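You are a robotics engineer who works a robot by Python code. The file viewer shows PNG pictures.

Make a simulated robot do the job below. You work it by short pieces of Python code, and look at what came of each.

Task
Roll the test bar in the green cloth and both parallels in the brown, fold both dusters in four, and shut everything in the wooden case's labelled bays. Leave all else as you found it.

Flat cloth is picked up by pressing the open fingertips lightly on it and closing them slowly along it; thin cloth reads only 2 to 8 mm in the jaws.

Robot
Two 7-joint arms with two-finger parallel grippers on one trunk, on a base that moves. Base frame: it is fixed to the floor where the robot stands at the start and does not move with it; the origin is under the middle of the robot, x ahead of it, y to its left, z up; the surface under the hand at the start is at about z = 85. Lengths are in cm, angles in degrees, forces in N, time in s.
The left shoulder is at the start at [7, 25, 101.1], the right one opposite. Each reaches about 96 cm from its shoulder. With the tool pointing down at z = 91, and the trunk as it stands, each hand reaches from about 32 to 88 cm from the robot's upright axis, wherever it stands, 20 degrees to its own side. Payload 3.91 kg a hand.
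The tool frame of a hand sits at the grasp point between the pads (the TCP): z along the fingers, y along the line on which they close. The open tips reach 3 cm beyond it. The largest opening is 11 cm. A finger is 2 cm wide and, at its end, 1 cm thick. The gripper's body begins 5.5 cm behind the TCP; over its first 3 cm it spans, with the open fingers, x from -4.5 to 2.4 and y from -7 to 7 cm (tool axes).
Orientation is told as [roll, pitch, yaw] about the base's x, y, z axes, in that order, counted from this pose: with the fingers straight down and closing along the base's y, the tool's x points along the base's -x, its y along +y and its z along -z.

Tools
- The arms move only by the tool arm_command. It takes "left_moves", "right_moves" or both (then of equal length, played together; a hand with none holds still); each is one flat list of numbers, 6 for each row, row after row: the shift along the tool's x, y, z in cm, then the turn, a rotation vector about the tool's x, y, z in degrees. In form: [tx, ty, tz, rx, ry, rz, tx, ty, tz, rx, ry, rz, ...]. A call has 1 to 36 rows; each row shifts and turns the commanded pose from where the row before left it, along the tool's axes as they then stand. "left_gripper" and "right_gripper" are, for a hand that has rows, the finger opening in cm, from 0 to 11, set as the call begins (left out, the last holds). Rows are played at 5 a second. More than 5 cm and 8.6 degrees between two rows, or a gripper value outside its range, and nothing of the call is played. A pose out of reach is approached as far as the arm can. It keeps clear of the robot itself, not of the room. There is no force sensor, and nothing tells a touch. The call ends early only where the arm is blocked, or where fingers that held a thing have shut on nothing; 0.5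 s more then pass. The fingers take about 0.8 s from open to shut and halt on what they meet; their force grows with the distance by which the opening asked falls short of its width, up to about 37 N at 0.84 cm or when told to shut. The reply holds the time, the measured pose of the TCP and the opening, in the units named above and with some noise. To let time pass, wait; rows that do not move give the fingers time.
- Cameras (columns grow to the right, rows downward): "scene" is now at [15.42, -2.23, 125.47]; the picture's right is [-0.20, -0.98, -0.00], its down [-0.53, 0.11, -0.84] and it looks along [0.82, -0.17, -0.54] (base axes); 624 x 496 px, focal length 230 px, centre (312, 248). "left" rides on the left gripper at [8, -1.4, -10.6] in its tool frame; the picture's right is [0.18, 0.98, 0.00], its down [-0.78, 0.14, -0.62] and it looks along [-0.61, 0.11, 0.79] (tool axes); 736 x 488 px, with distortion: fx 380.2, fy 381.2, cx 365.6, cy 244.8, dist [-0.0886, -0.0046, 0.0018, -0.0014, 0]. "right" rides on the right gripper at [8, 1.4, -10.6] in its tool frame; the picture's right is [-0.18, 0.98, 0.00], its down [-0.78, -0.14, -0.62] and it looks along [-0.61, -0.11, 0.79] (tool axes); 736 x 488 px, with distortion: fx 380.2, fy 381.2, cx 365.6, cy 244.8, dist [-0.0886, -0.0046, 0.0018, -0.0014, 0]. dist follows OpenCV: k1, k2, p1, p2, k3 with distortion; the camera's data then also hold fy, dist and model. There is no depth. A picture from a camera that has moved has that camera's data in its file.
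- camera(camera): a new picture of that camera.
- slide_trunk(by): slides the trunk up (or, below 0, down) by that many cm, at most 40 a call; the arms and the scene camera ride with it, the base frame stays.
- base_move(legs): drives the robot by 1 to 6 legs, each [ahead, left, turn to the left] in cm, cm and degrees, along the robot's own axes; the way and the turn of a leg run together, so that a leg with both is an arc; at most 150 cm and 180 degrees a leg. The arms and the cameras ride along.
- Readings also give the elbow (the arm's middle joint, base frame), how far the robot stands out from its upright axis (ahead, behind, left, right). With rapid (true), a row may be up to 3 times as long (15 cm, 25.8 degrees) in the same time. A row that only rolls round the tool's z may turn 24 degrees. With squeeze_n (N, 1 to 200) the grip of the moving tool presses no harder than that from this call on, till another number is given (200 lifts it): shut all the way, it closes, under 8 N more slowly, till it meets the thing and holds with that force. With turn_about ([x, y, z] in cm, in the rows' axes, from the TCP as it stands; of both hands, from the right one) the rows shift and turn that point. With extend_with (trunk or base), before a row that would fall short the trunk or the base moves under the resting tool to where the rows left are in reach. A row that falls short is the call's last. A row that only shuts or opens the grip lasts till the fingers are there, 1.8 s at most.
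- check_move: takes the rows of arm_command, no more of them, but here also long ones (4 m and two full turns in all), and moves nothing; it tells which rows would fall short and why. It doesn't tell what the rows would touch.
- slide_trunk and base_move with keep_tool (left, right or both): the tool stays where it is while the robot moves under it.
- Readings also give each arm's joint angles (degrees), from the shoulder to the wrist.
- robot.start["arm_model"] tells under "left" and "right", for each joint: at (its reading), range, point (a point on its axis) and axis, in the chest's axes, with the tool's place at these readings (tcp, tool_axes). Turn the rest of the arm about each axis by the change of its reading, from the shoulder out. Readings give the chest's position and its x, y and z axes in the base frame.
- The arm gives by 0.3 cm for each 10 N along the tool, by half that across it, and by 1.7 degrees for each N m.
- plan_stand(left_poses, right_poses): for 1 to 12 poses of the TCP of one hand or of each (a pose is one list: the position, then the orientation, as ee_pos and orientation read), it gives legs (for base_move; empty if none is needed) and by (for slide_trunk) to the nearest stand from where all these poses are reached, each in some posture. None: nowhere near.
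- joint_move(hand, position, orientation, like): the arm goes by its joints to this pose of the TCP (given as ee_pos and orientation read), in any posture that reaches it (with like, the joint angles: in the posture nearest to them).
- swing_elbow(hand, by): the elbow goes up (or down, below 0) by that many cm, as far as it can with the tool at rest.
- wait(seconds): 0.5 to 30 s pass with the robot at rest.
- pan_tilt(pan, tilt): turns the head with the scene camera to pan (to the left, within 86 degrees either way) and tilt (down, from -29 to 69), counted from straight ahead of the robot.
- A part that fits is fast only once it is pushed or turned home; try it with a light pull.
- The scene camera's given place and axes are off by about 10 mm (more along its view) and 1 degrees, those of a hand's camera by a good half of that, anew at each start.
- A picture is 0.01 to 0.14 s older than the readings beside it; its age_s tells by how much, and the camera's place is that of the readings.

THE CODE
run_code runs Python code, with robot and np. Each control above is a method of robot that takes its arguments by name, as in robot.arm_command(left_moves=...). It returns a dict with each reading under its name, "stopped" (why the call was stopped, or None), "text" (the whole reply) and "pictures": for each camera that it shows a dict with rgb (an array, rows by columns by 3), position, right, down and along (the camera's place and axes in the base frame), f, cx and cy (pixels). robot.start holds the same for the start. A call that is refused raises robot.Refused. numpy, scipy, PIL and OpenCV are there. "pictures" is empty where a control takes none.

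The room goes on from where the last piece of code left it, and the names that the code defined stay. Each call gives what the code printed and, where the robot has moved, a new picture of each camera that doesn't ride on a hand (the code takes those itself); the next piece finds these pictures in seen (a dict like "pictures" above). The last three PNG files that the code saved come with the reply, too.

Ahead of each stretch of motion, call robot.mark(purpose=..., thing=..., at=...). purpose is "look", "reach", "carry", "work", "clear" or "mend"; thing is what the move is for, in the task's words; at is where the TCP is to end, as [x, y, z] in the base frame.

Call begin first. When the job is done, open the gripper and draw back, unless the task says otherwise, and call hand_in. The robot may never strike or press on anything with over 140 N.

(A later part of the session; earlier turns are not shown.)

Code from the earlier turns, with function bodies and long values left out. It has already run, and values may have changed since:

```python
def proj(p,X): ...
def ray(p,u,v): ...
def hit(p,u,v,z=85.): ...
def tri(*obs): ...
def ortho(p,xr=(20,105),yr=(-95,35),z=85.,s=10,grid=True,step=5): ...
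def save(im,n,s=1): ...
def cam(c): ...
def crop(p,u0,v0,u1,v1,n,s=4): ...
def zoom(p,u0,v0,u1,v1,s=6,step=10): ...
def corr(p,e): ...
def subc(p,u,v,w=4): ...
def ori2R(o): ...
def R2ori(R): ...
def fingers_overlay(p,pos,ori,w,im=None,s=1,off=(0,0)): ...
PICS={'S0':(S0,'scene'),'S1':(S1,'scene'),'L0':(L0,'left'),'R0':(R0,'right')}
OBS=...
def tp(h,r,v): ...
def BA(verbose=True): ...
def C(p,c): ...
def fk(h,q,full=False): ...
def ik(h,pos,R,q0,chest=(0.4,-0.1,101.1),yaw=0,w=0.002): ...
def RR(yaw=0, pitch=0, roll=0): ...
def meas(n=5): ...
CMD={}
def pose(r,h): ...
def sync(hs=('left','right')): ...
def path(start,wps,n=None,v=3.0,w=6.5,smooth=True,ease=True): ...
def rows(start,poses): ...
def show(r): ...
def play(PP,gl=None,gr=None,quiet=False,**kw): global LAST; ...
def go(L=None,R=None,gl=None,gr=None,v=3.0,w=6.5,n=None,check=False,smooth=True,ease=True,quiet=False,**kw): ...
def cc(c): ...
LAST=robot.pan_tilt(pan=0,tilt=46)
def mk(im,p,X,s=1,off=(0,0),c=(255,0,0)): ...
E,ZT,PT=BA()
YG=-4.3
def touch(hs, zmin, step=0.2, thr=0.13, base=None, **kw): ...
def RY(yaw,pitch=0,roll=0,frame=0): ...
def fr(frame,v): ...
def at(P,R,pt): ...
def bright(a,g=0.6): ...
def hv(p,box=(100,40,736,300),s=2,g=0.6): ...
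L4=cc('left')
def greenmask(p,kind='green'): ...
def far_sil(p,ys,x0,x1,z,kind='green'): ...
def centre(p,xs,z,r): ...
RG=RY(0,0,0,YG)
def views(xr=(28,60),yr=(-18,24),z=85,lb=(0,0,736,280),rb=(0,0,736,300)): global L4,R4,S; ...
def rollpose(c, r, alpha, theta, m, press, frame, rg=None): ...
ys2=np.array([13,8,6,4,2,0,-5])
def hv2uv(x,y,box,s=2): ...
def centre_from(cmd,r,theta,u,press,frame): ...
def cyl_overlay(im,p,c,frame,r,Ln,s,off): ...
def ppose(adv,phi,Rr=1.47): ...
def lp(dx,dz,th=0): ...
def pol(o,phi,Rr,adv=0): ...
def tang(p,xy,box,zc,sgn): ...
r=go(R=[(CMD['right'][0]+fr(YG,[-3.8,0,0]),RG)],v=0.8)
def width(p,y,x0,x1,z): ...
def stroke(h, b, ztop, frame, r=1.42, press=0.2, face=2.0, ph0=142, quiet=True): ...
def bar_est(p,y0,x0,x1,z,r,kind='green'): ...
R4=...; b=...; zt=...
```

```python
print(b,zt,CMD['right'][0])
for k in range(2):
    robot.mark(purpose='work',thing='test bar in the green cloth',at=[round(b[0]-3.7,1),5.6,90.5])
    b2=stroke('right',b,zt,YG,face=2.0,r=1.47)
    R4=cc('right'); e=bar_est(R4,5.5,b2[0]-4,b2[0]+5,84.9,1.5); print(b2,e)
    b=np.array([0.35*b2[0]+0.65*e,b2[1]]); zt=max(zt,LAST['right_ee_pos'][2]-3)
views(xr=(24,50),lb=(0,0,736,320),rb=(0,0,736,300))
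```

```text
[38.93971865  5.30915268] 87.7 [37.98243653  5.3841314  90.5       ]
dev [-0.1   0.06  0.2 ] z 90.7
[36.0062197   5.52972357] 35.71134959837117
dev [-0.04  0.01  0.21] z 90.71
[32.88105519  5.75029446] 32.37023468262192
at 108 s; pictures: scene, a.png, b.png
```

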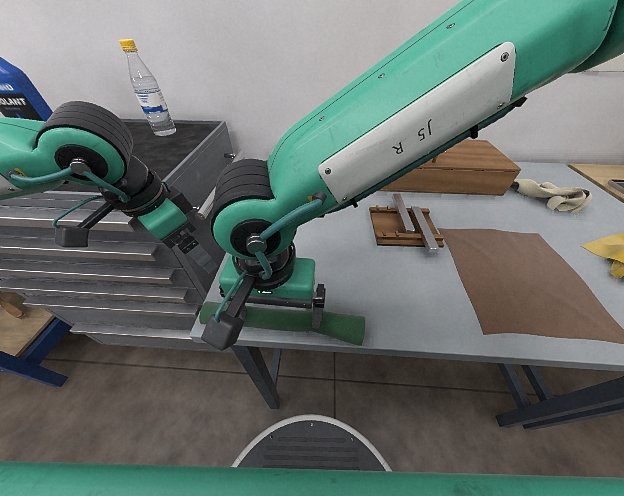

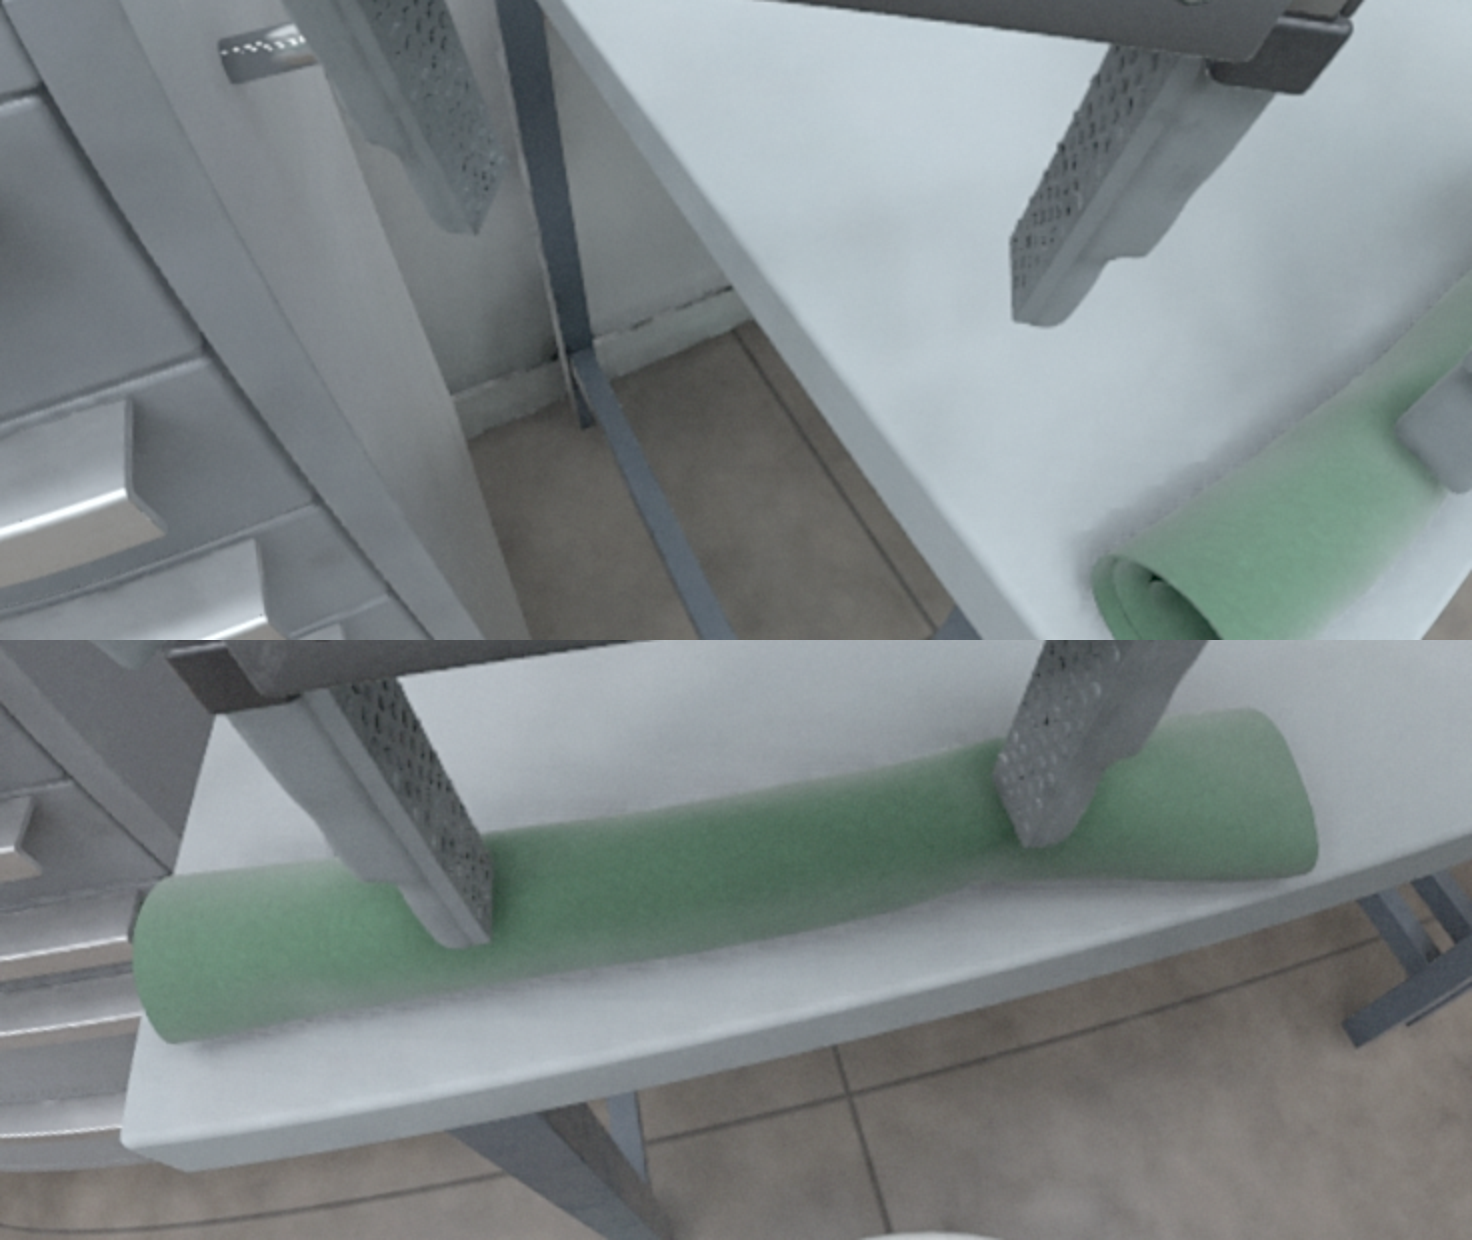

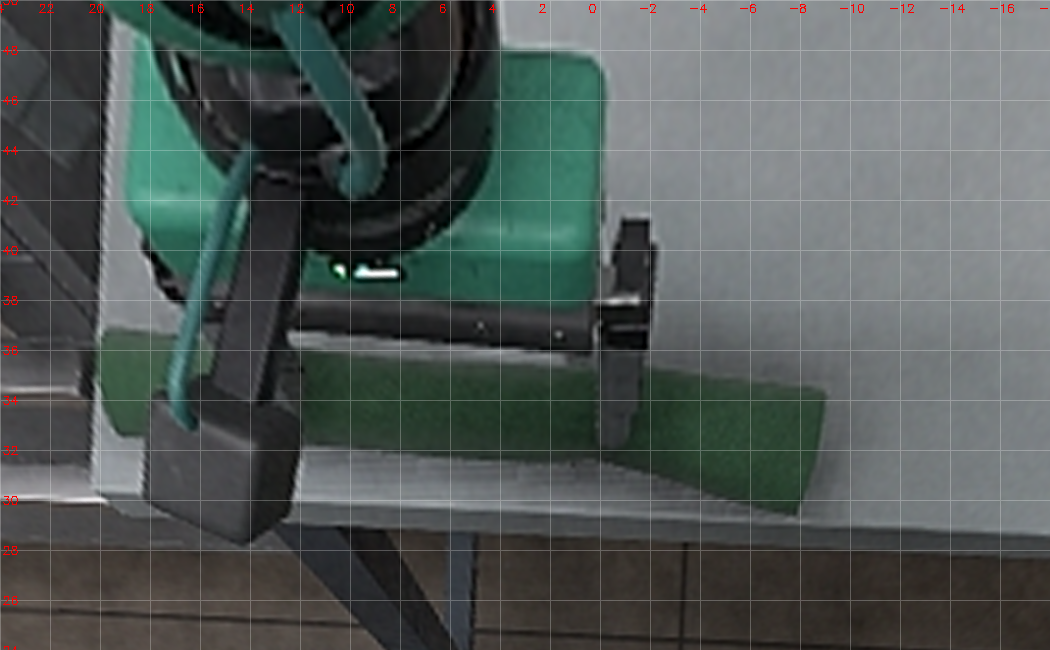

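```python
robot.mark(purpose='clear',thing='test bar in the green cloth',at=[48,-24,100])
go(R=[(CMD['right'][0]+[0,0,1.6],None)],v=0.5,quiet=True)
R4=cc('right'); print('roll',bar_est(R4,5.5,28,38,84.9,1.5))
Rw=[((34,2,96),RY(0,0,0,YG)),((43,-14,100),RR(-4)),((48,-24,100),RR(-3.6))]
Lw=[((47,21,96),RY(0,-6,0,-25)),((53,15,97),RR(-1.5))]
n=path(CMD['right'],Rw)
PP={'right':path(CMD['right'],Rw,n),'left':[CMD['left']]*(n-10)+path(CMD['left'],Lw,10)}
robot.mark(purpose='reach',thing='parallels',at=[53,-25,89.9])
play(PP,gl=3.4,gr=2.8)
S=cc('scene'); save(ortho(S,(24,50),(-18,24),z=85,s=25,step=2),'b.png'); save(zoom(S,180,280,380,360,6),'a.png')
```

```text
roll 32.32951509631531
t=114.2 stopped=None
 L [53.01, 14.91, 97.0] [0.3, 0.1, -1.5] w=3.39 dev=[ 0.01 -0.09 -0.  ] [ 0.3  0.1 -0. ] q=[117, 38, -101, 107, -68, 90, -115] el=[36, 48, 116]
 R [47.81, -23.98, 99.96] [-0.2, -0.4, -3.8] w=2.69 dev=[-0.19  0.02 -0.04] [-0.2 -0.4 -0.2] q=[134, 51, -115, 116, -62, 88, -117] el=[27, -55, 119] chest [0.37, -0.02, 101.08] ["left joints allow a turn about the tool's z of: [60.0, -310.0]", "right joints allow a turn about the tool's z of: [300.0, -60.0]"]
at 114 s; pictures: scene, b.png, a.png
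```

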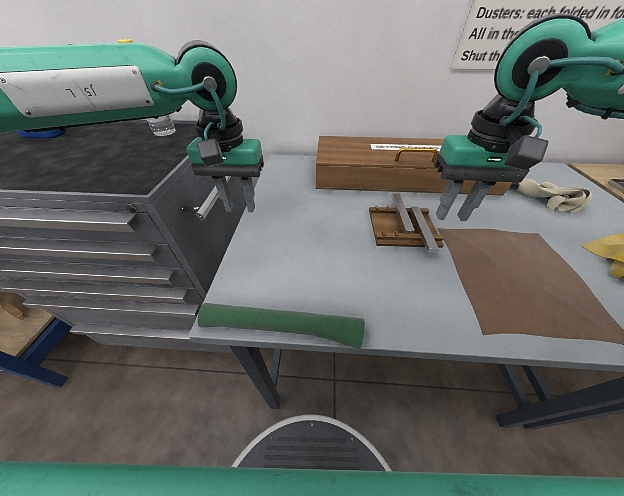

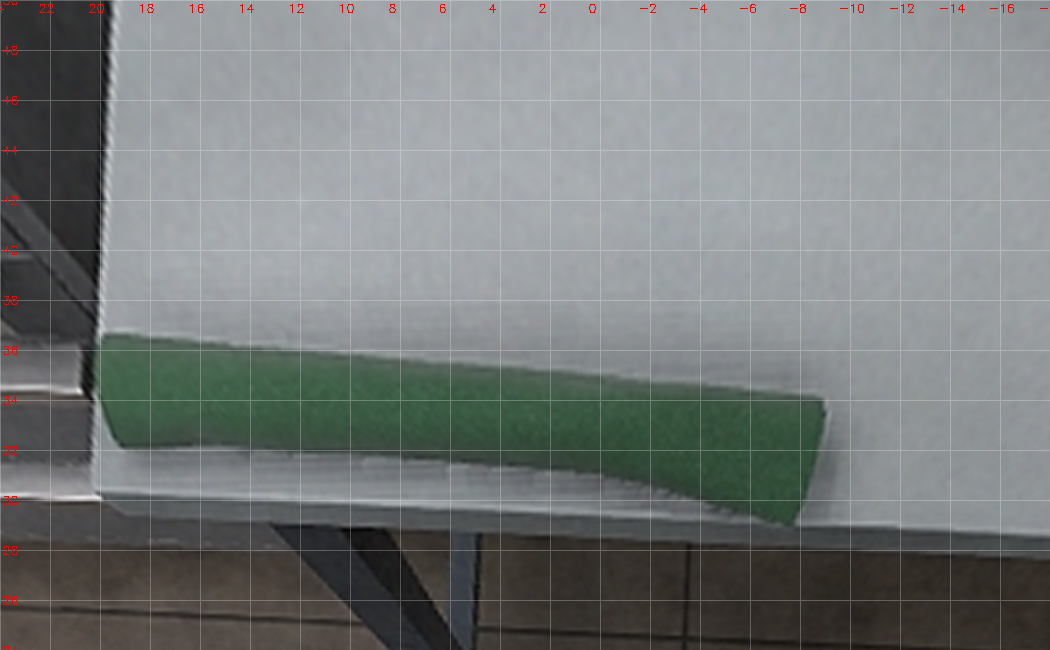

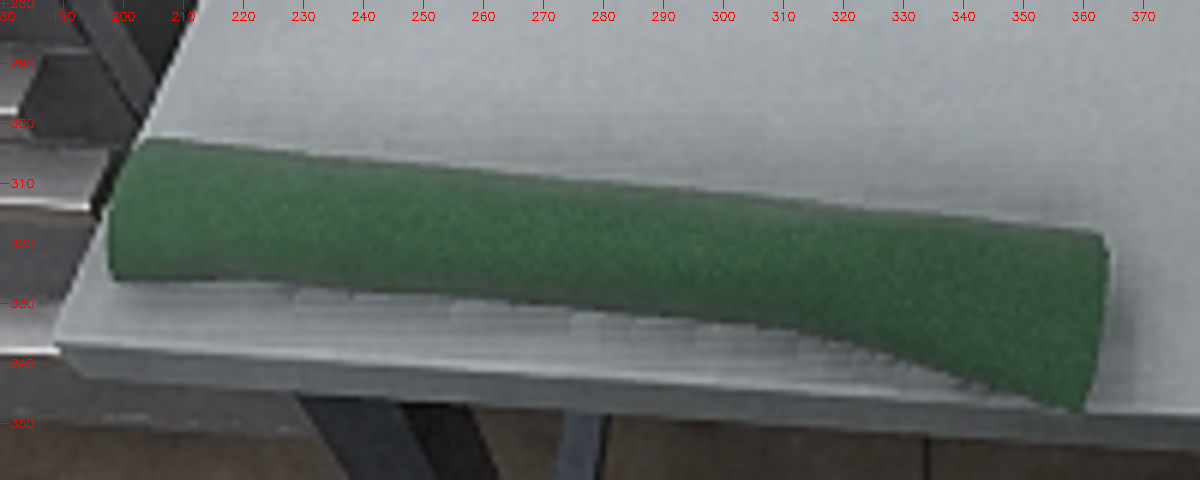

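```python
Sg=S
robot.mark(purpose='reach',thing='parallels',at=[53,-25,97])
LAST=robot.base_move(legs=[[0,-40,0]]); sync(); show(LAST); print(LAST['robot x, y, heading'])
S5=cam('scene'); L5=cam('left'); R5=cam('right'); S=C(S5,'scene'); L4=C(L5,'left'); R4=C(R5,'right'); r5=LAST
im=zoom(L4,0,0,736,330,2,50); fingers_overlay(L4,LAST['left_ee_pos'],LAST['left_orientation'],LAST['left_width'],im,2); mk(im,L4,[PT[k] for k in PT if k[0] in 'pb'],2)
save(im,'a.png'); save(hv(R4,(0,0,736,330),2,0.8),'c.png')
save(ortho(S,(24,100),(-90,24),z=85,s=11),'b.png')
```

```text
t=117.1 stopped=None
 L [53.01, -25.5, 97.03] [0.3, 0.1, -1.5] w=3.39 dev=[0. 0. 0.] [0. 0. 0.] q=[117, 38, -101, 107, -68, 90, -115] el=[36, 8, 116]
 R [47.79, -64.36, 99.95] [-0.1, -0.4, -3.9] w=2.69 dev=[0. 0. 0.] [0. 0. 0.] q=[134, 51, -115, 116, -62, 88, -117] el=[27, -95, 119] chest [0.35, -40.35, 101.08] 
[-0.05, -40.5, -0.1]
at 117 s; pictures: scene, a.png, c.png, b.png
```

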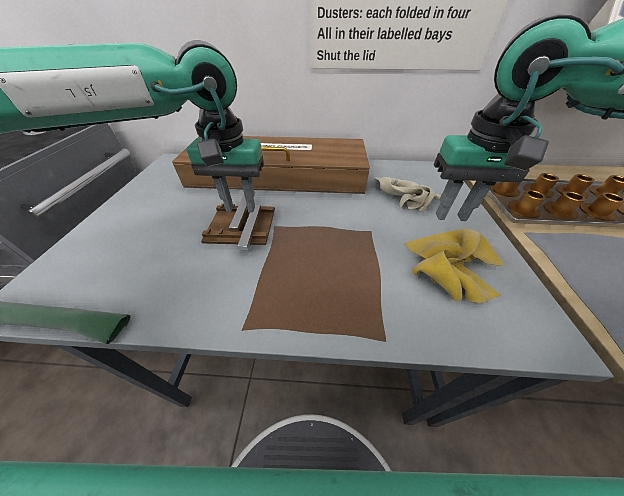

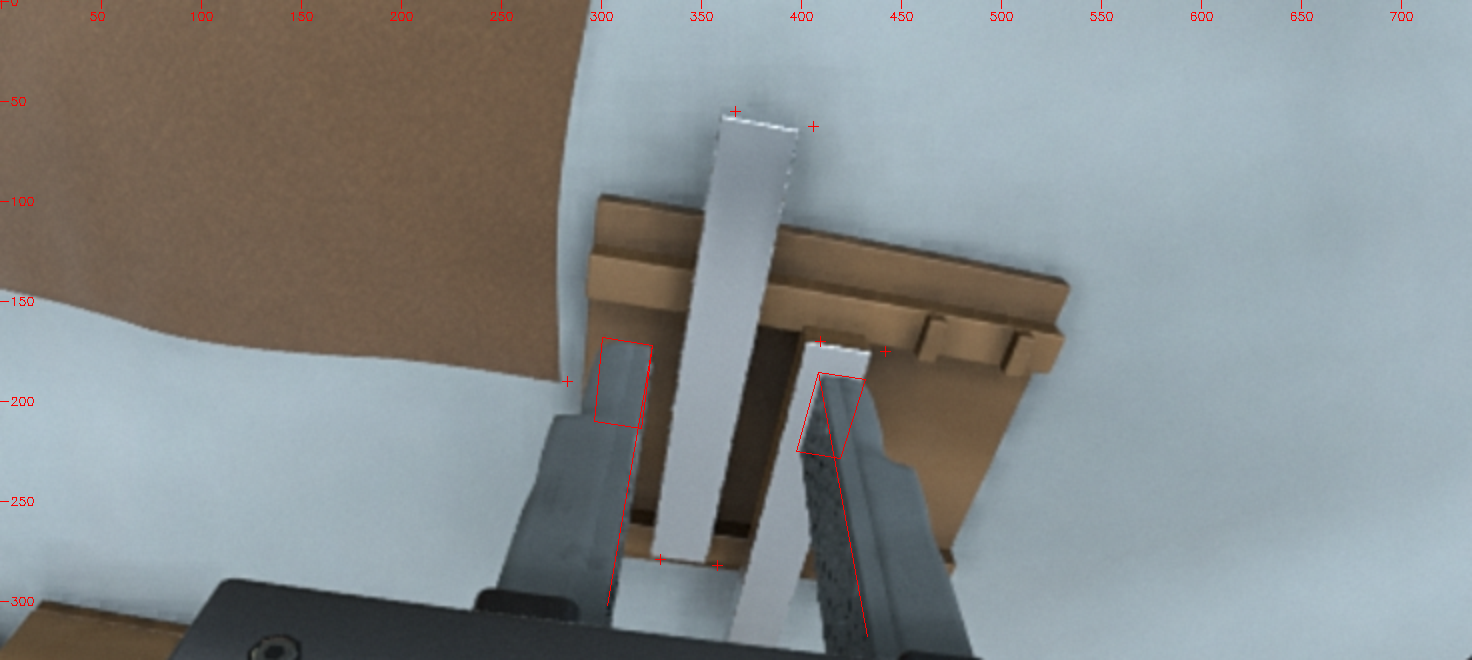

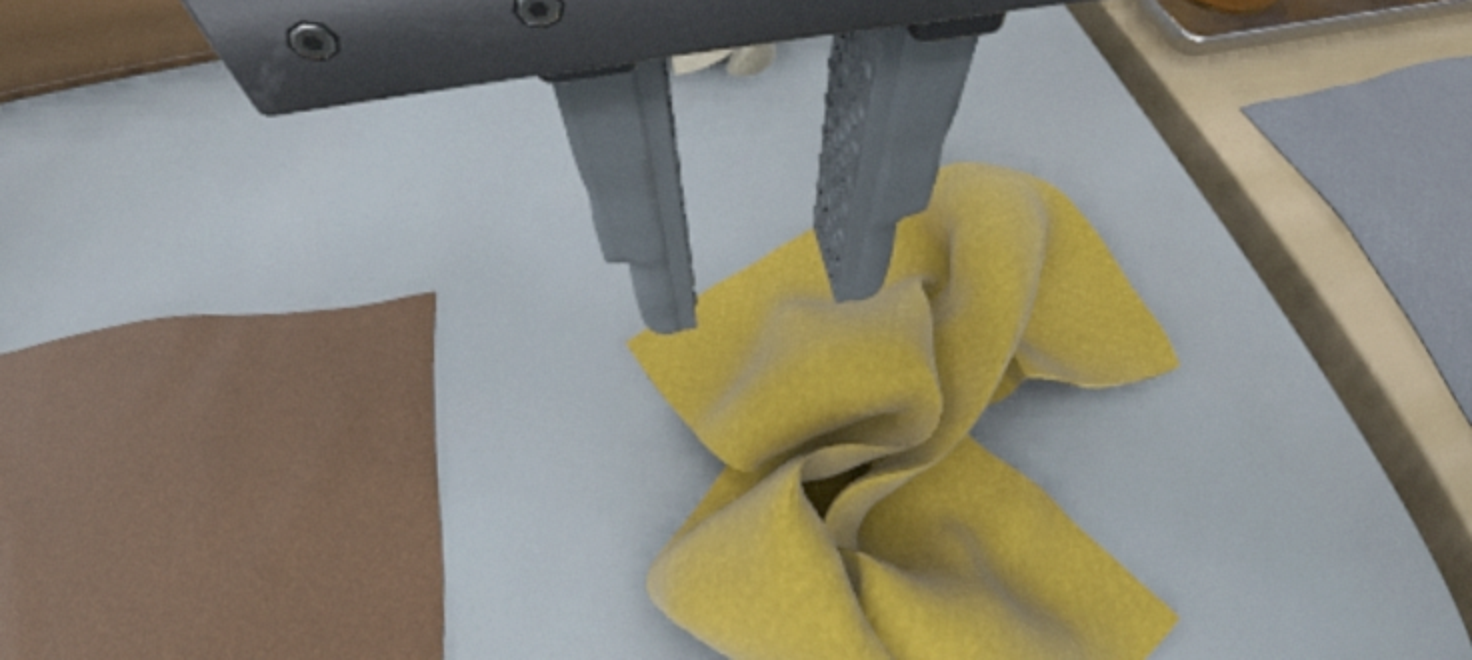

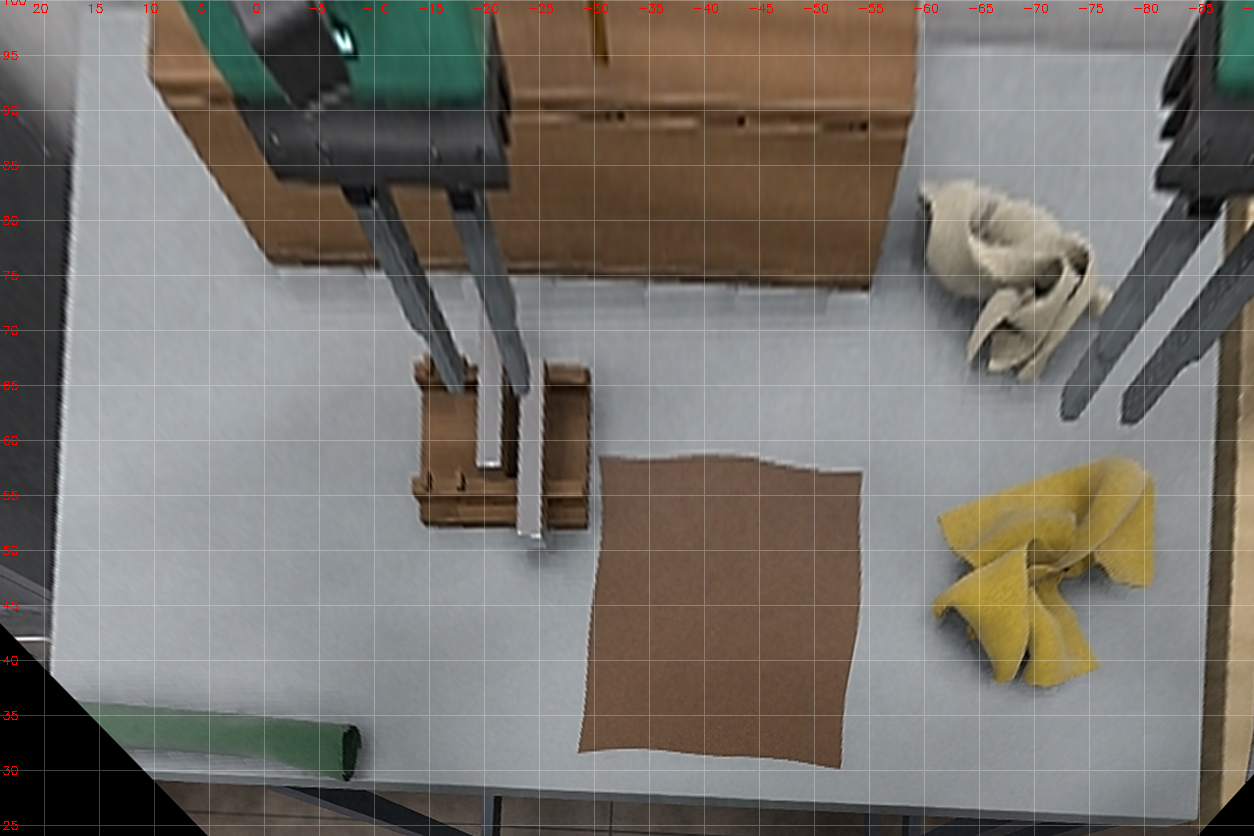

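```python
PICS['S5']=(S5,'scene'); PICS['L5']=(L5,'left'); PICS['R5']=(R5,'right')
for k,uv in dict(pRnr=(360.5,56.5),pRnl=(398.5,63.5),pRfr=(325.3,277.5),pRfl=(353.5,281),pMnr=(402,170.5),pMnl=(435,175.5),bFL=(279.5,190.5),rackNR=(299.5,96.5),rackNL=(534.5,140.5)).items(): OBS[k][1]['L5']=uv
for k,uv in dict(bFL=(274.5,226.5),bFR=(371.5,231.5),bNL=(242.5,330),bNR=(386,341.5),cBFR=(366,193.5),cBFL=(183,187.5)).items(): OBS[k][1]['S5']=tuple(subc(S5,*uv,3))
OBS['bFR'][1]['R5']=hv2uv(436,292,(0,0,736,330))
OBS['sign']=(0,{'S0':(366.8,147.5),'S5':(310.5,68.5),'S1':(213.5,129.5)})
save(np.hstack([zoom(S5,290,40,390,210,6),zoom(S5,160,120,260,290,6)]),'a.png')
E,ZT,PT=BA()
L4=C(L5,'left'); S=C(S5,'scene')
for n,uv in dict(pRnr=(360.5,56.5),pRnl=(398.5,63.5),pRfr=(325.3,277.5),pRfl=(353.5,281),pMnr=(402,170.5),pMnl=(435,175.5)).items(): print(n,hit(L4,*uv,87.75).round(2))
```

```text
E [[ 0.23  0.44  0.92  0.36 -0.6  -0.75]
 [ 0.05 -0.09 -0.01  0.09  0.12  0.01]
 [ 0.4   0.09  0.11 -0.1   0.07  0.87]] zt 84.83 cost 30.239248562758476
gFR [ 57.06 -10.67  84.92]
gFL [58.64 17.   84.93]
gNR [31.85 -8.83 84.93]
bFR [ 57.09 -54.12  84.94]
bFL [ 58.5  -30.16  84.93]
bNL [ 31.52 -28.23  84.93]
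bNR [ 30.08 -52.23  84.94]
cBFL [76.02 -0.3  84.93]
cTFL [76.15 -0.27 92.83]
cBFR [ 73.68 -54.82  84.93]
pRnr [ 48.63 -25.96  87.67]
pRnl [ 48.66 -24.03  87.69]
pRfr [ 63.45 -26.32  87.84]
pRfl [ 63.45 -24.27  87.86]
pMnr [ 54.41 -22.62  87.71]
pMnl [ 54.44 -20.62  87.69]
pMfr [ 69.15 -22.91  87.76]
pMfl [ 69.14 -20.98  87.81]
hfR [ 76.71 -32.42  93.25]
rackNL [ 52.16 -14.24  85.24]
rackNR [ 51.78 -29.08  85.49]
gNL [33.44 18.97 84.93]
sign [ 99.21 -38.59 110.61]
pRnr [ 48.71 -26.25  87.75]
pRnl [ 48.74 -24.35  87.75]
pRfr [ 63.5  -26.62  87.75]
pRfl [ 63.54 -24.58  87.75]
pMnr [ 54.47 -22.98  87.75]
pMnl [ 54.49 -20.99  87.75]
at 117 s; pictures: a.png
```

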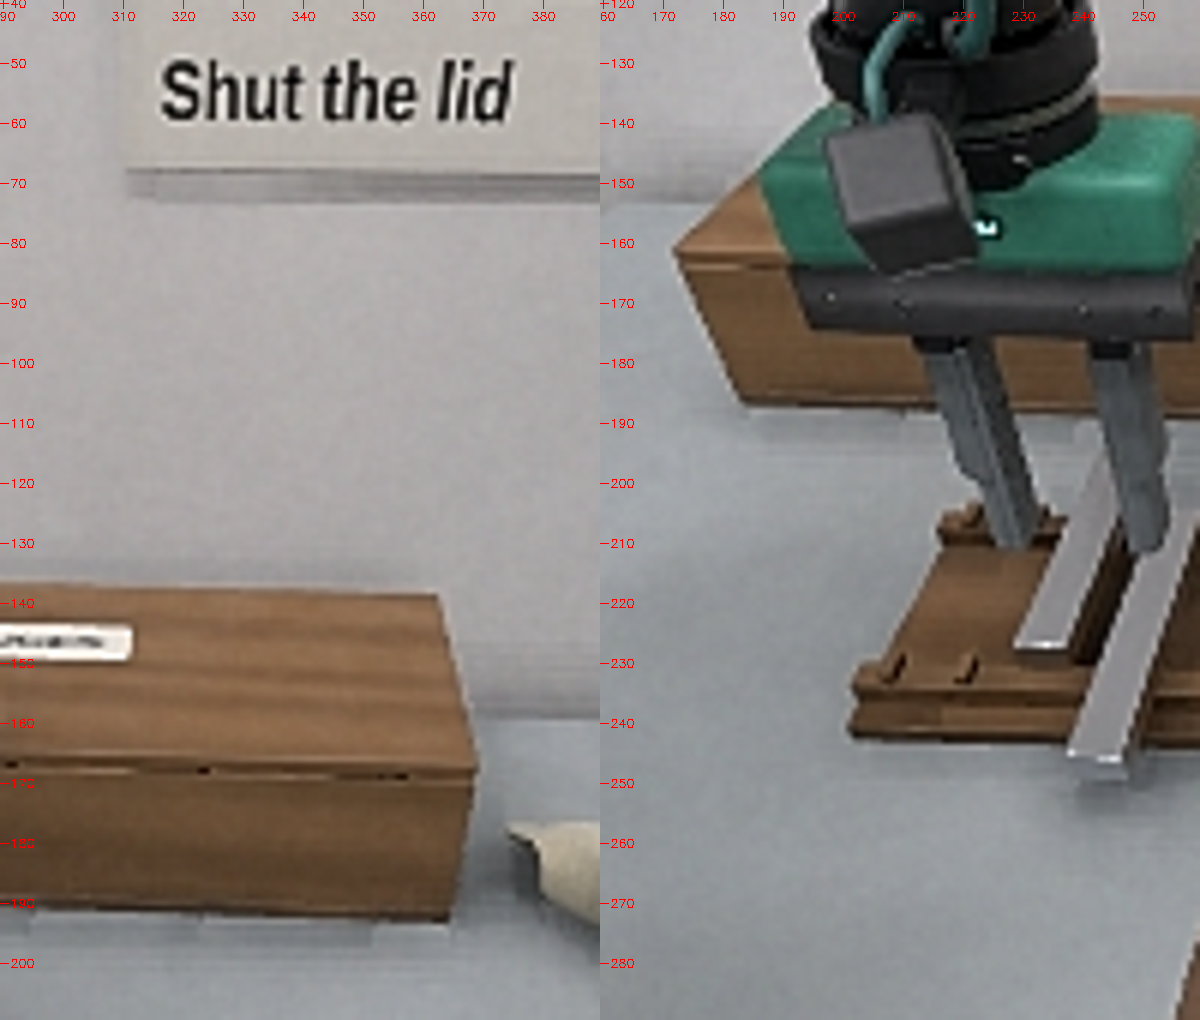

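```python
robot.mark(purpose='reach',thing='parallels',at=[53,-25.4,89.8])
go(L=[((52.95,-25.39,92),RR(-1.2)),((52.95,-25.39,89.8),RR(-1.2))],v=1.6,quiet=True)
go(L=[],gl=0,n=1,squeeze_n=35)
Lg=cc('left')
YB=-3.6
robot.mark(purpose='carry',thing='parallels',at=[49.8,-45.1,88.2])
Lw=[((52.95,-25.39,92.5),RR(-1.2)),((52,-33,94.5),RR(30)),((50.2,-43,93),RR(80)),((49.8,-45.1,88.7),RR(90+YB))]
Rw=[((49,-69,100),None)]
go(L=Lw,R=Rw,check=True)
go(L=Lw,R=Rw,v=2.6)
L4=cc('left'); S=cc('scene')
save(np.vstack([hv(Lg,(0,0,736,300),2),hv(L4,(0,0,736,300),2)]),'a.png')
save(ortho(S,(26,64),(-60,-22),z=85.6,s=25,step=2),'b.png')
```

```text
t=119.8 stopped=None
 L [53.04, -25.36, 89.82] [-0.1, 0.2, -1.0] w=1.96 dev=[0.09 0.03 0.02] [-0.1  0.2  0.2] q=[111, 39, -104, 110, -75, 84, -113] el=[37, 8, 112]
 R [47.78, -64.3, 99.95] [-0.2, -0.4, -3.8] w=2.69 dev=[-0.01  0.06  0.  ] [-0.1  0.   0.1] q=[134, 51, -115, 116, -62, 88, -117] el=[27, -95, 119] chest [0.34, -40.3, 101.03] ["left joints allow a turn about the tool's z of: [60.0, -300.0]"]
18 rows; every row is in reach
t=124.7 stopped=None
 L [49.78, -45.05, 88.73] [-0.3, 0.1, 86.4] w=1.96 dev=[-0.02  0.05  0.03] [-0.1 -0.3  0. ] q=[118, 10, -111, 101, -65, 71, -12] el=[42, -10, 119]
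 R [48.95, -68.99, 100.03] [-0.1, -0.5, -3.9] w=2.69 dev=[-0.05  0.01  0.03] [-0.  -0.1  0. ] q=[134, 56, -116, 114, -64, 92, -123] el=[25, -97, 117] chest [0.39, -40.4, 101.03] ["left joints allow a turn about the tool's z of: [160.0, -220.0]", "right joints allow a turn about the tool's z of: [300.0, -50.0]"]
at 125 s; pictures: scene, a.png, b.png
```

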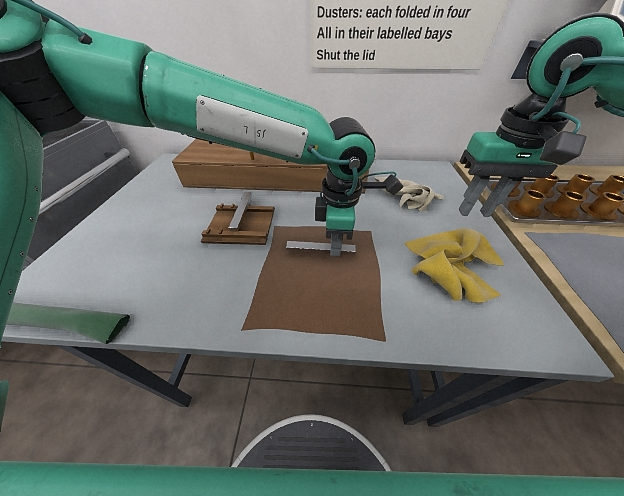

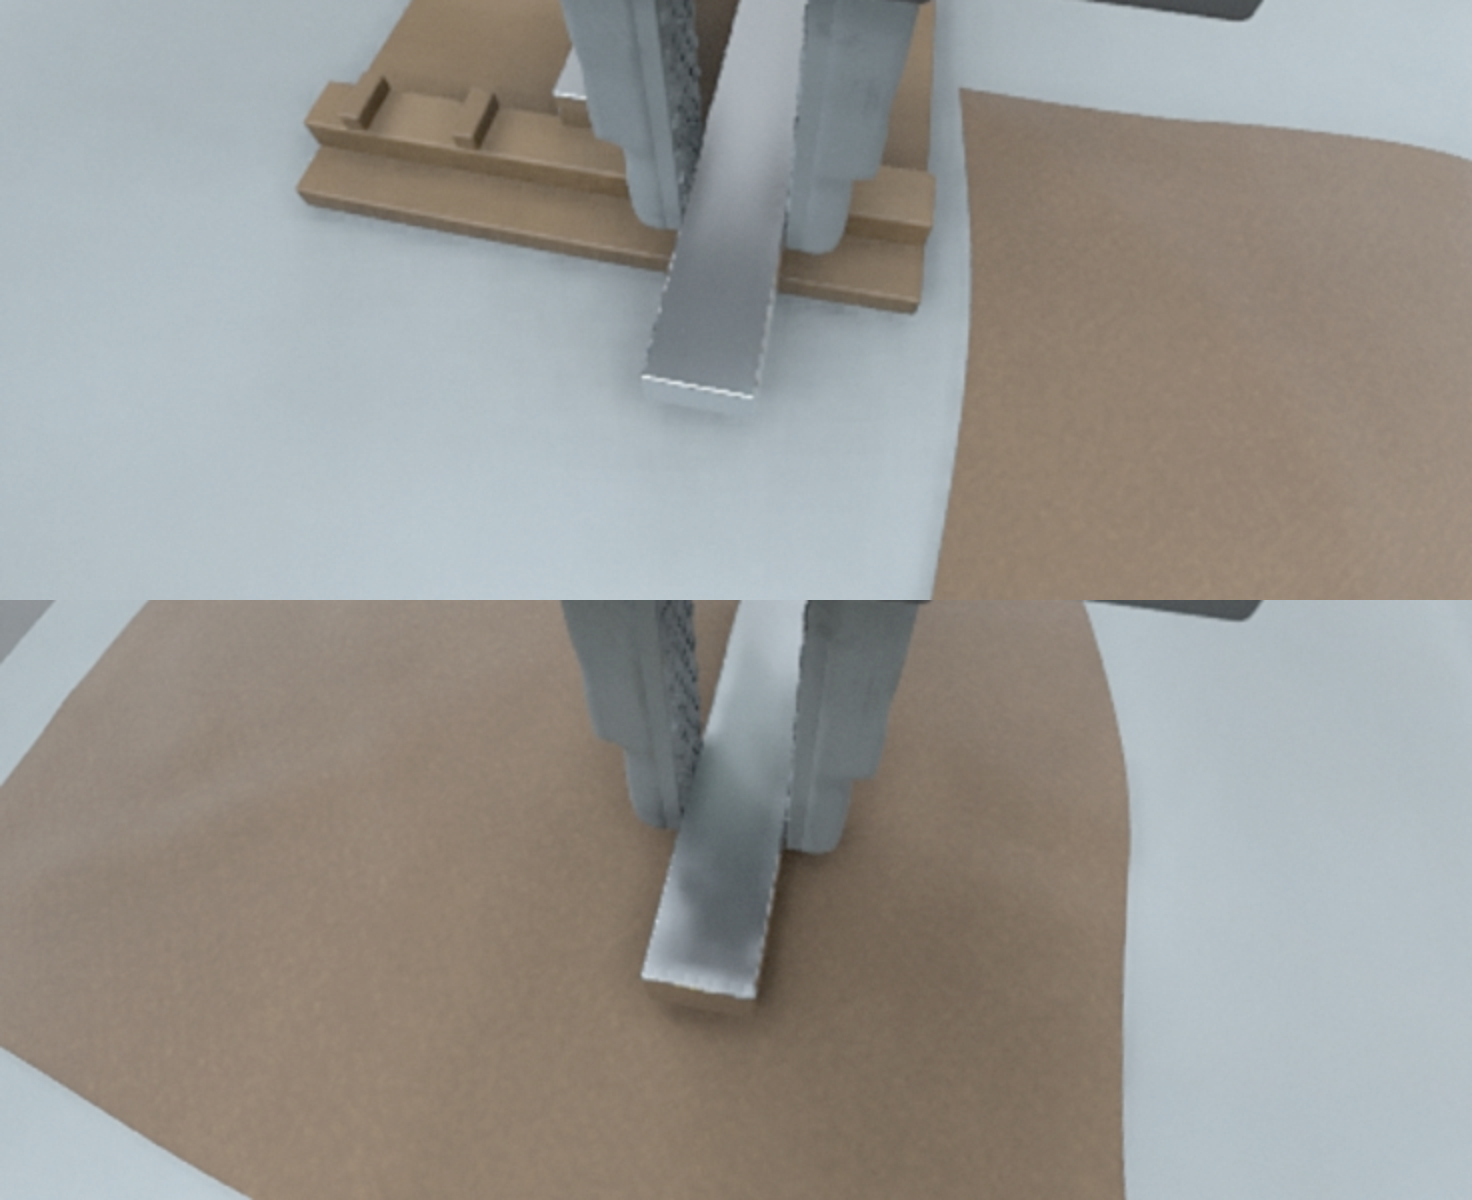

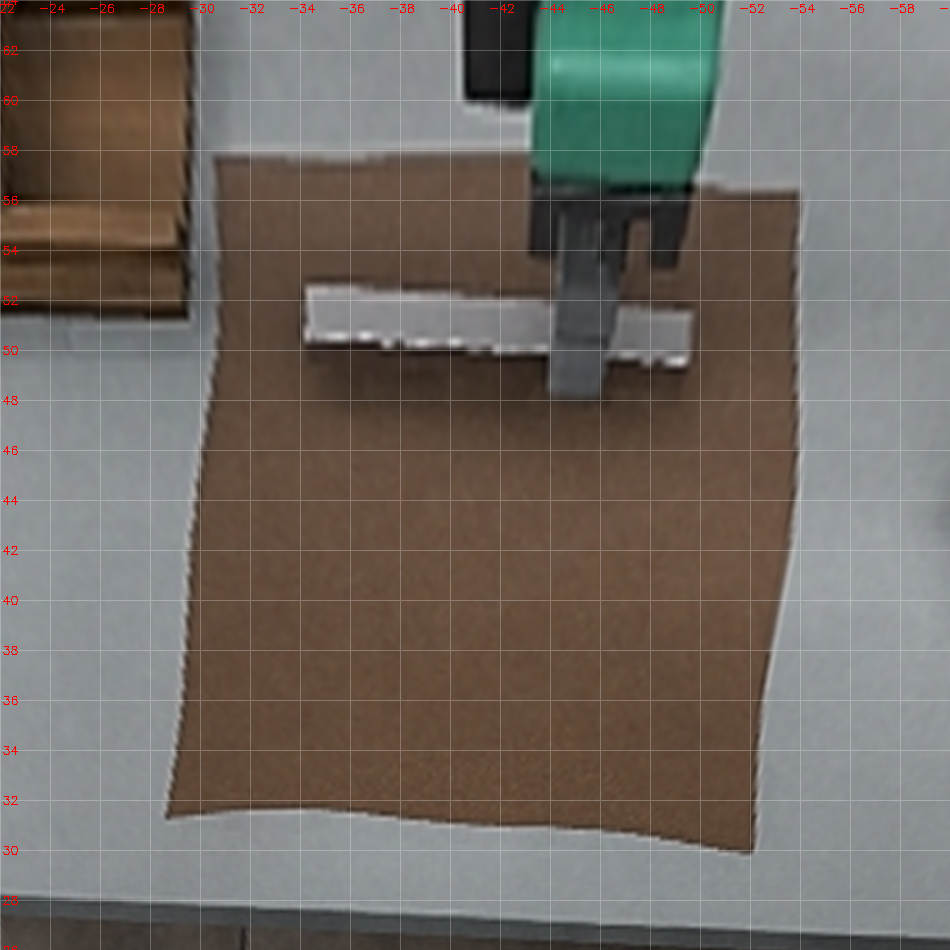

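```python
go(L=[((49.8,-45.1,88.15),None)],n=2,ease=False,quiet=True)
d=LAST['left_ee_pos'][2]-88.15; print(d)
if d<0.1: touch(['left'],87.6,step=0.15,thr=0.06,base={'left':0.02})
zP1=LAST['left_ee_pos'][2]; P1pose=pose(LAST,'left'); print(zP1)
robot.mark(purpose='clear',thing='parallels',at=[49.8,-45.1,92])
go(L=[((49.8,-45.1,zP1),None)],gl=3.4,n=1,quiet=True)
robot.mark(purpose='reach',thing='parallels',at=[61,-22.1,89.8])
go(L=[((49.8,-45.1,91.5),RR(90+YB)),((55,-34,94.5),RR(45)),((61,-22.6,94.2),RR(2)),((61,-22.13,93),RR(-1.2))],v=3.0)
L4=cc('left'); save(zoom(L4,200,0,560,330,3,20),'a.png')
```

```text
0.03999999999999204
left 88.0 88.1 0.08
88.1
t=130.6 stopped=None
 L [60.94, -22.06, 92.96] [-0.2, 0.1, -1.0] w=3.44 dev=[-0.06  0.07 -0.04] [-0.2  0.1  0.2] q=[111, 37, -103, 95, -74, 89, -126] el=[38, 7, 112]
 R [48.92, -68.9, 100.04] [-0.2, -0.5, -3.9] w=2.69 dev=[-0.08  0.1   0.04] [-0.1 -0.1 -0. ] q=[134, 56, -116, 114, -64, 92, -123] el=[25, -97, 117] chest [0.36, -40.3, 101.07] ["left joints allow a turn about the tool's z of: [40.0, -310.0]"]
at 131 s; pictures: scene, a.png
```

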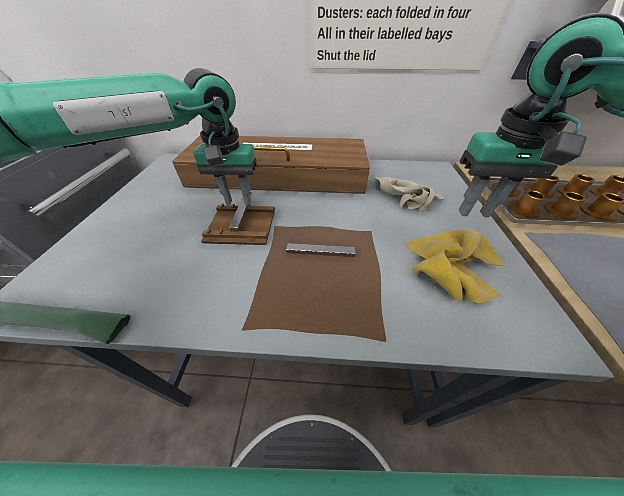

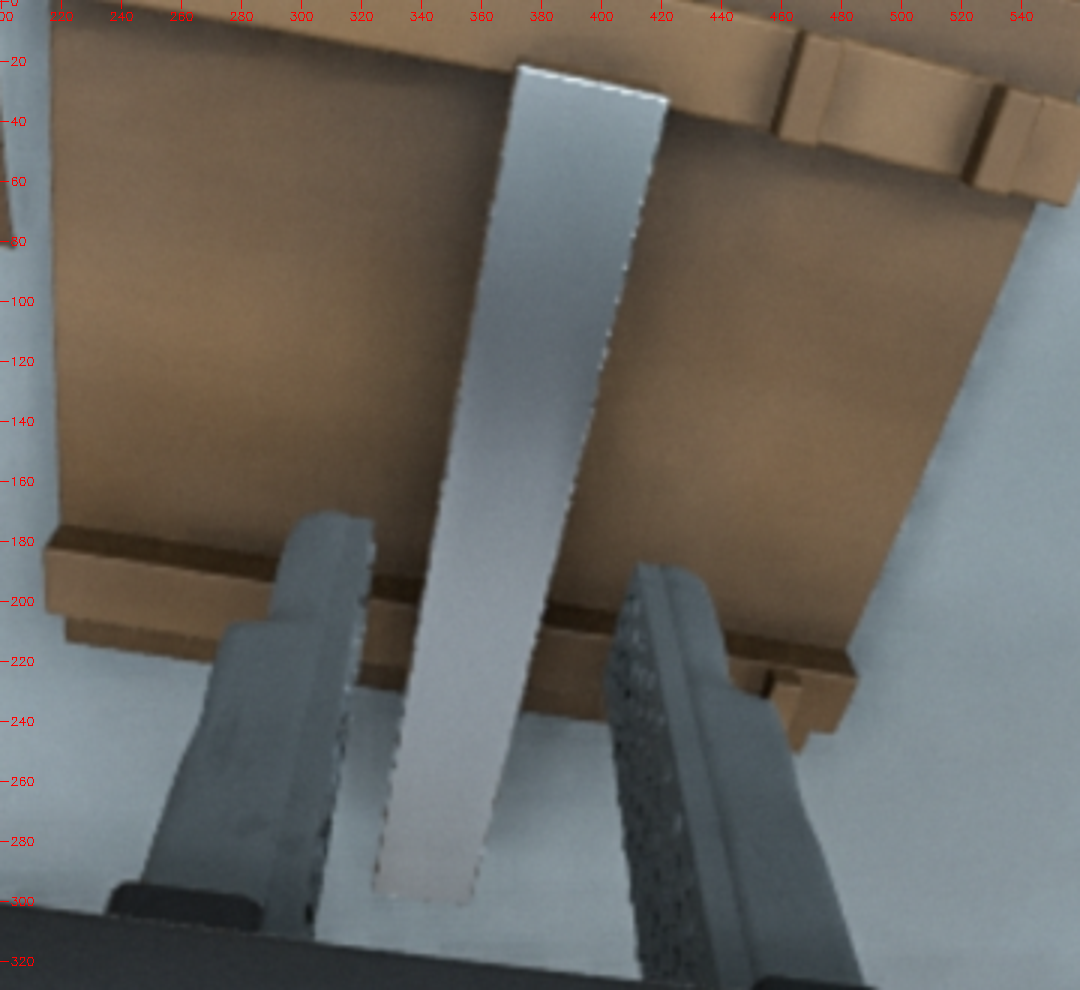

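```python
a_=[hit(L4,*uv,87.72) for uv in((372,21),(422,32),(324,297),(356.5,300))]; print(np.round(a_,2))
xn=(a_[0][0]+a_[1][0])/2; yc=np.interp(61,[xn,69.2],[(a_[0][1]+a_[1][1])/2,(a_[2][1]+a_[3][1])/2])
go(L=[((61.05,yc-0.05,89.82),RR(-1.2))],v=1.2,quiet=True)
go(L=[],gl=0,n=1,squeeze_n=35)
off=(LAST['left_ee_pos'][0]-xn)-4.32; print(off)
tgt=np.array([49.8,-45.1,0])+fr(YB,[0,off,0])
robot.mark(purpose='carry',thing='parallels',at=[49.9,-43,89.3])
Lw=[(CMD['left'][0]+[0,0,2.8],RR(-1.2)),((56,-31,95),RR(35)),((50.5,-41.5,93.3),RR(80)),((tgt[0],tgt[1],90.0),RR(90+YB))]
go(L=Lw,v=2.6)
L4=cc('left'); S=cc('scene')
save(hv(L4,(150,0,600,300),3),'a.png'); save(zoom(S,270,215,380,270,10),'b.png')
```

```text
[[ 54.55 -22.81  87.72]
 [ 54.6  -20.88  87.72]
 [ 69.27 -23.13  87.72]
 [ 69.2  -21.19  87.72]]
t=132.5 stopped=None
 L [61.05, -21.98, 89.8] [-0.2, 0.2, -1.4] w=1.96 dev=[ 0.    0.06 -0.02] [-0.2  0.2 -0.2] q=[109, 38, -105, 96, -75, 86, -126] el=[38, 8, 111]
 R [48.93, -68.89, 100.04] [-0.2, -0.5, -3.9] w=2.69 dev=[-0.07  0.11  0.04] [-0.1 -0.1 -0. ] q=[134, 56, -116, 114, -64, 92, -123] el=[25, -97, 117] chest [0.36, -40.29, 101.12] ["left joints allow a turn about the tool's z of: [40.0, -310.0]"]
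2.159159812524315
t=136.6 stopped=None
 L [49.92, -42.95, 90.05] [0.2, 0.1, 86.4] w=1.96 dev=[-0.02 -0.    0.05] [-0.1  0.2 -0. ] q=[119, 13, -110, 103, -64, 72, -13] el=[42, -8, 120]
 R [48.93, -68.95, 100.02] [-0.1, -0.5, -3.9] w=2.69 dev=[-0.07  0.05  0.02] [-0.  -0.1  0. ] q=[134, 56, -116, 114, -64, 92, -123] el=[25, -97, 117] chest [0.39, -40.42, 101.03] ["left joints allow a turn about the tool's z of: [160.0, -220.0]"]
at 137 s; pictures: scene, a.png, b.png
```

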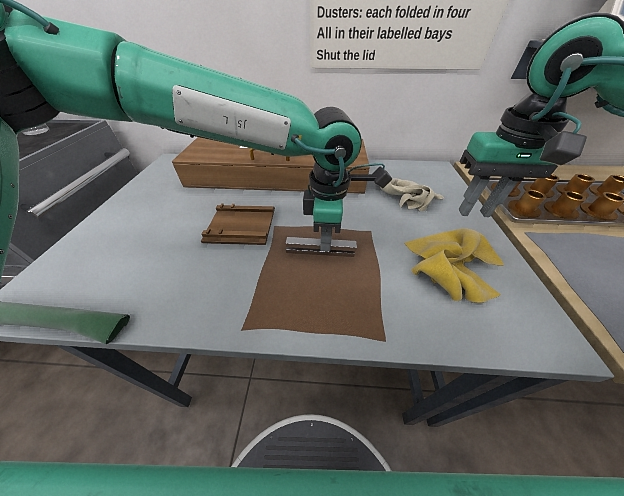

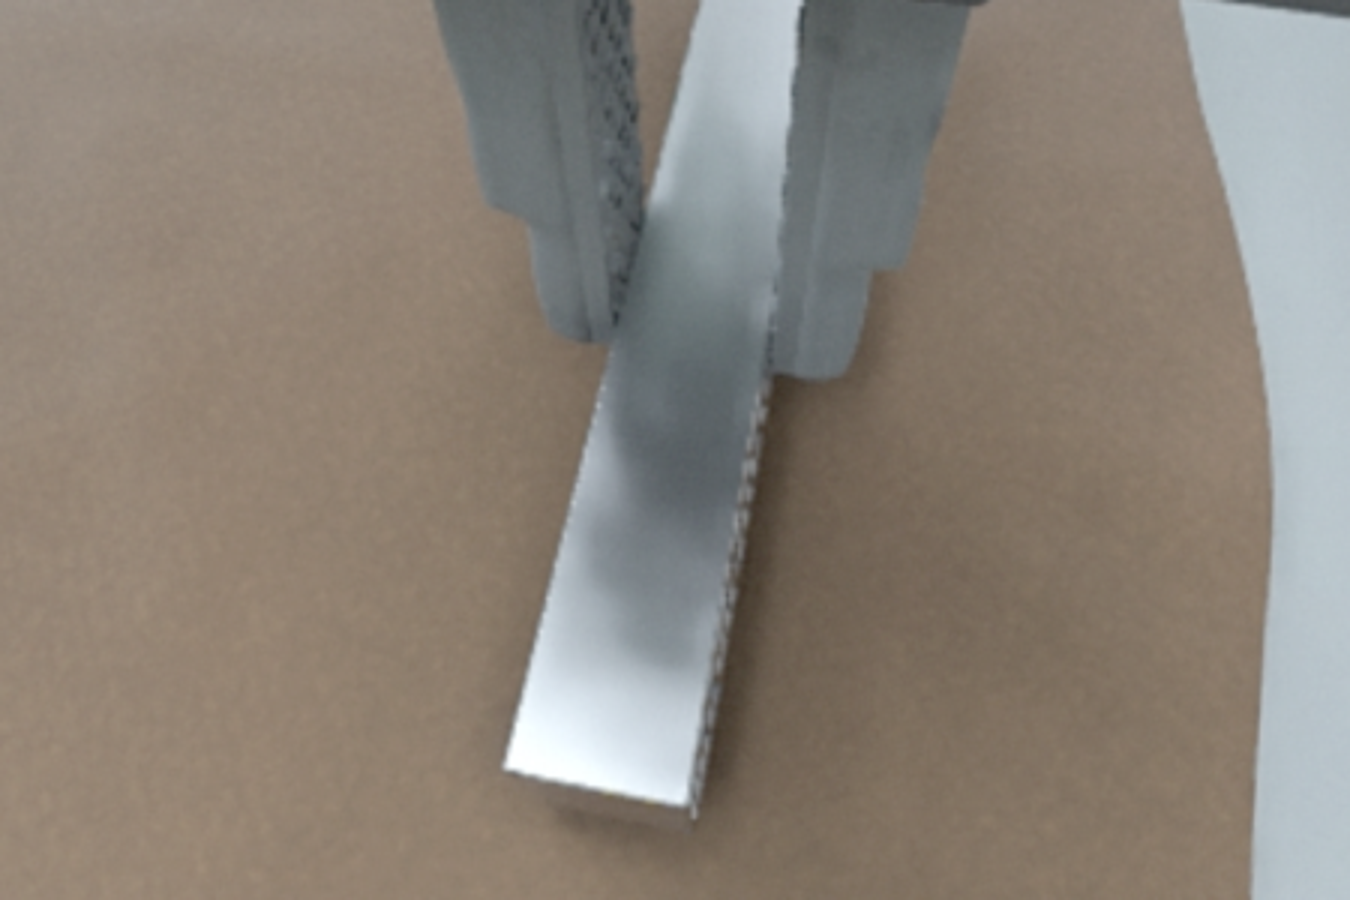

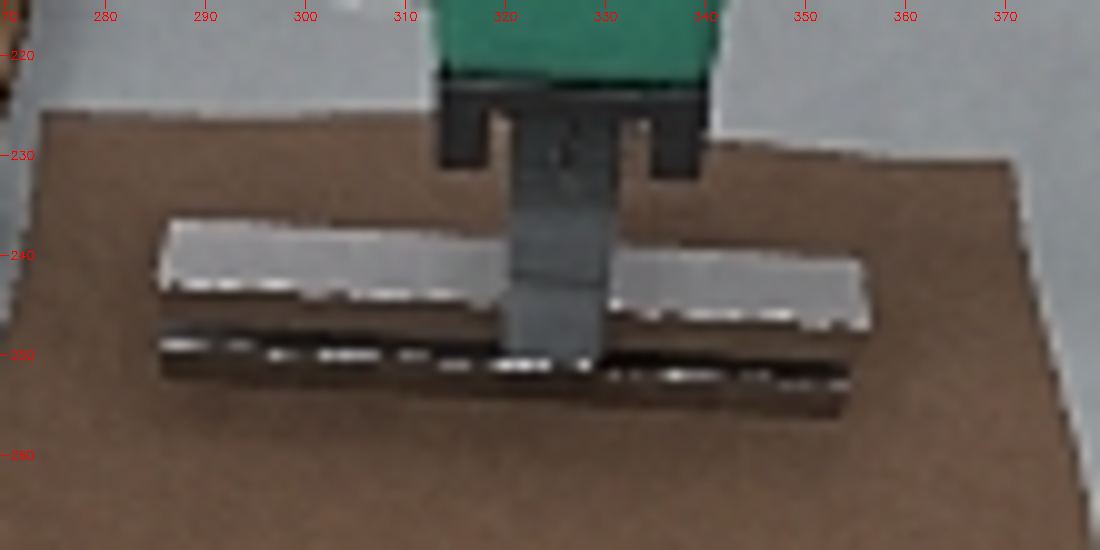

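```python
go(L=[((tgt[0]+0.02,tgt[1],89.33),None)],n=2,ease=False,quiet=True)
d=LAST['left_ee_pos'][2]-89.33; print(d)
if d<0.12: touch(['left'],88.8,step=0.15,thr=0.06,base={'left':0.04})
zP2=LAST['left_ee_pos'][2]; print(zP2-zP1)
robot.mark(purpose='clear',thing='parallels',at=[50,-43,93])
go(L=[((tgt[0]+0.02,tgt[1],zP2),None)],gl=2.8,n=1,quiet=True)
robot.mark(purpose='reach',thing='brown cloth',at=[57.9,-34,88])
RB=RY(0,0,0,YB)
Lw=[((tgt[0],tgt[1],92.5),RR(90+YB)),((54,-37,94.3),RR(45)),((57.9,-34.0,91.5),RB)]
Rw=[((53,-60,97.5),RB),((56.8,-50.3,91.8),RB)]
n=path(CMD['left'],Lw)
PP={'left':path(CMD['left'],Lw,n),'right':[CMD['right']]*(n-10)+path(CMD['right'],Rw,10)}
print(robot.check_move(**{h+'_moves':rows(CMD[h],PP[h]) for h in PP})['text'])
play(PP,gr=2.8)
R4=cc('right'); L4=cc('left'); S=cc('scene')
save(np.hstack([ortho(L4,(46,64),(-50,-24),z=84.8,s=27,step=2),ortho(R4,(46,64),(-60,-34),z=85.1,s=27,step=2)]),'b.png')
```

```text
-0.010000000000005116
left 89.18 89.28 0.06
1.1800000000000068
every row is in reach
t=143.3 stopped=None
 L [57.93, -34.05, 91.51] [-0.1, -0.2, -3.5] w=2.86 dev=[ 0.03 -0.05  0.01] [-0.1 -0.2  0.1] q=[109, 25, -101, 96, -73, 85, -115] el=[42, 0, 113]
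 R [56.75, -50.3, 91.8] [-0.1, 0.0, -3.4] w=2.69 dev=[-0.05 -0.    0.  ] [-0.1  0.   0.2] q=[120, 27, -115, 100, -65, 77, -112] el=[39, -82, 119] chest [0.44, -40.29, 101.15] ["left joints allow a turn about the tool's z of: [60.0, -310.0]", "right joints allow a turn about the tool's z of: [300.0, -60.0]"]
at 143 s; pictures: scene, b.png
```

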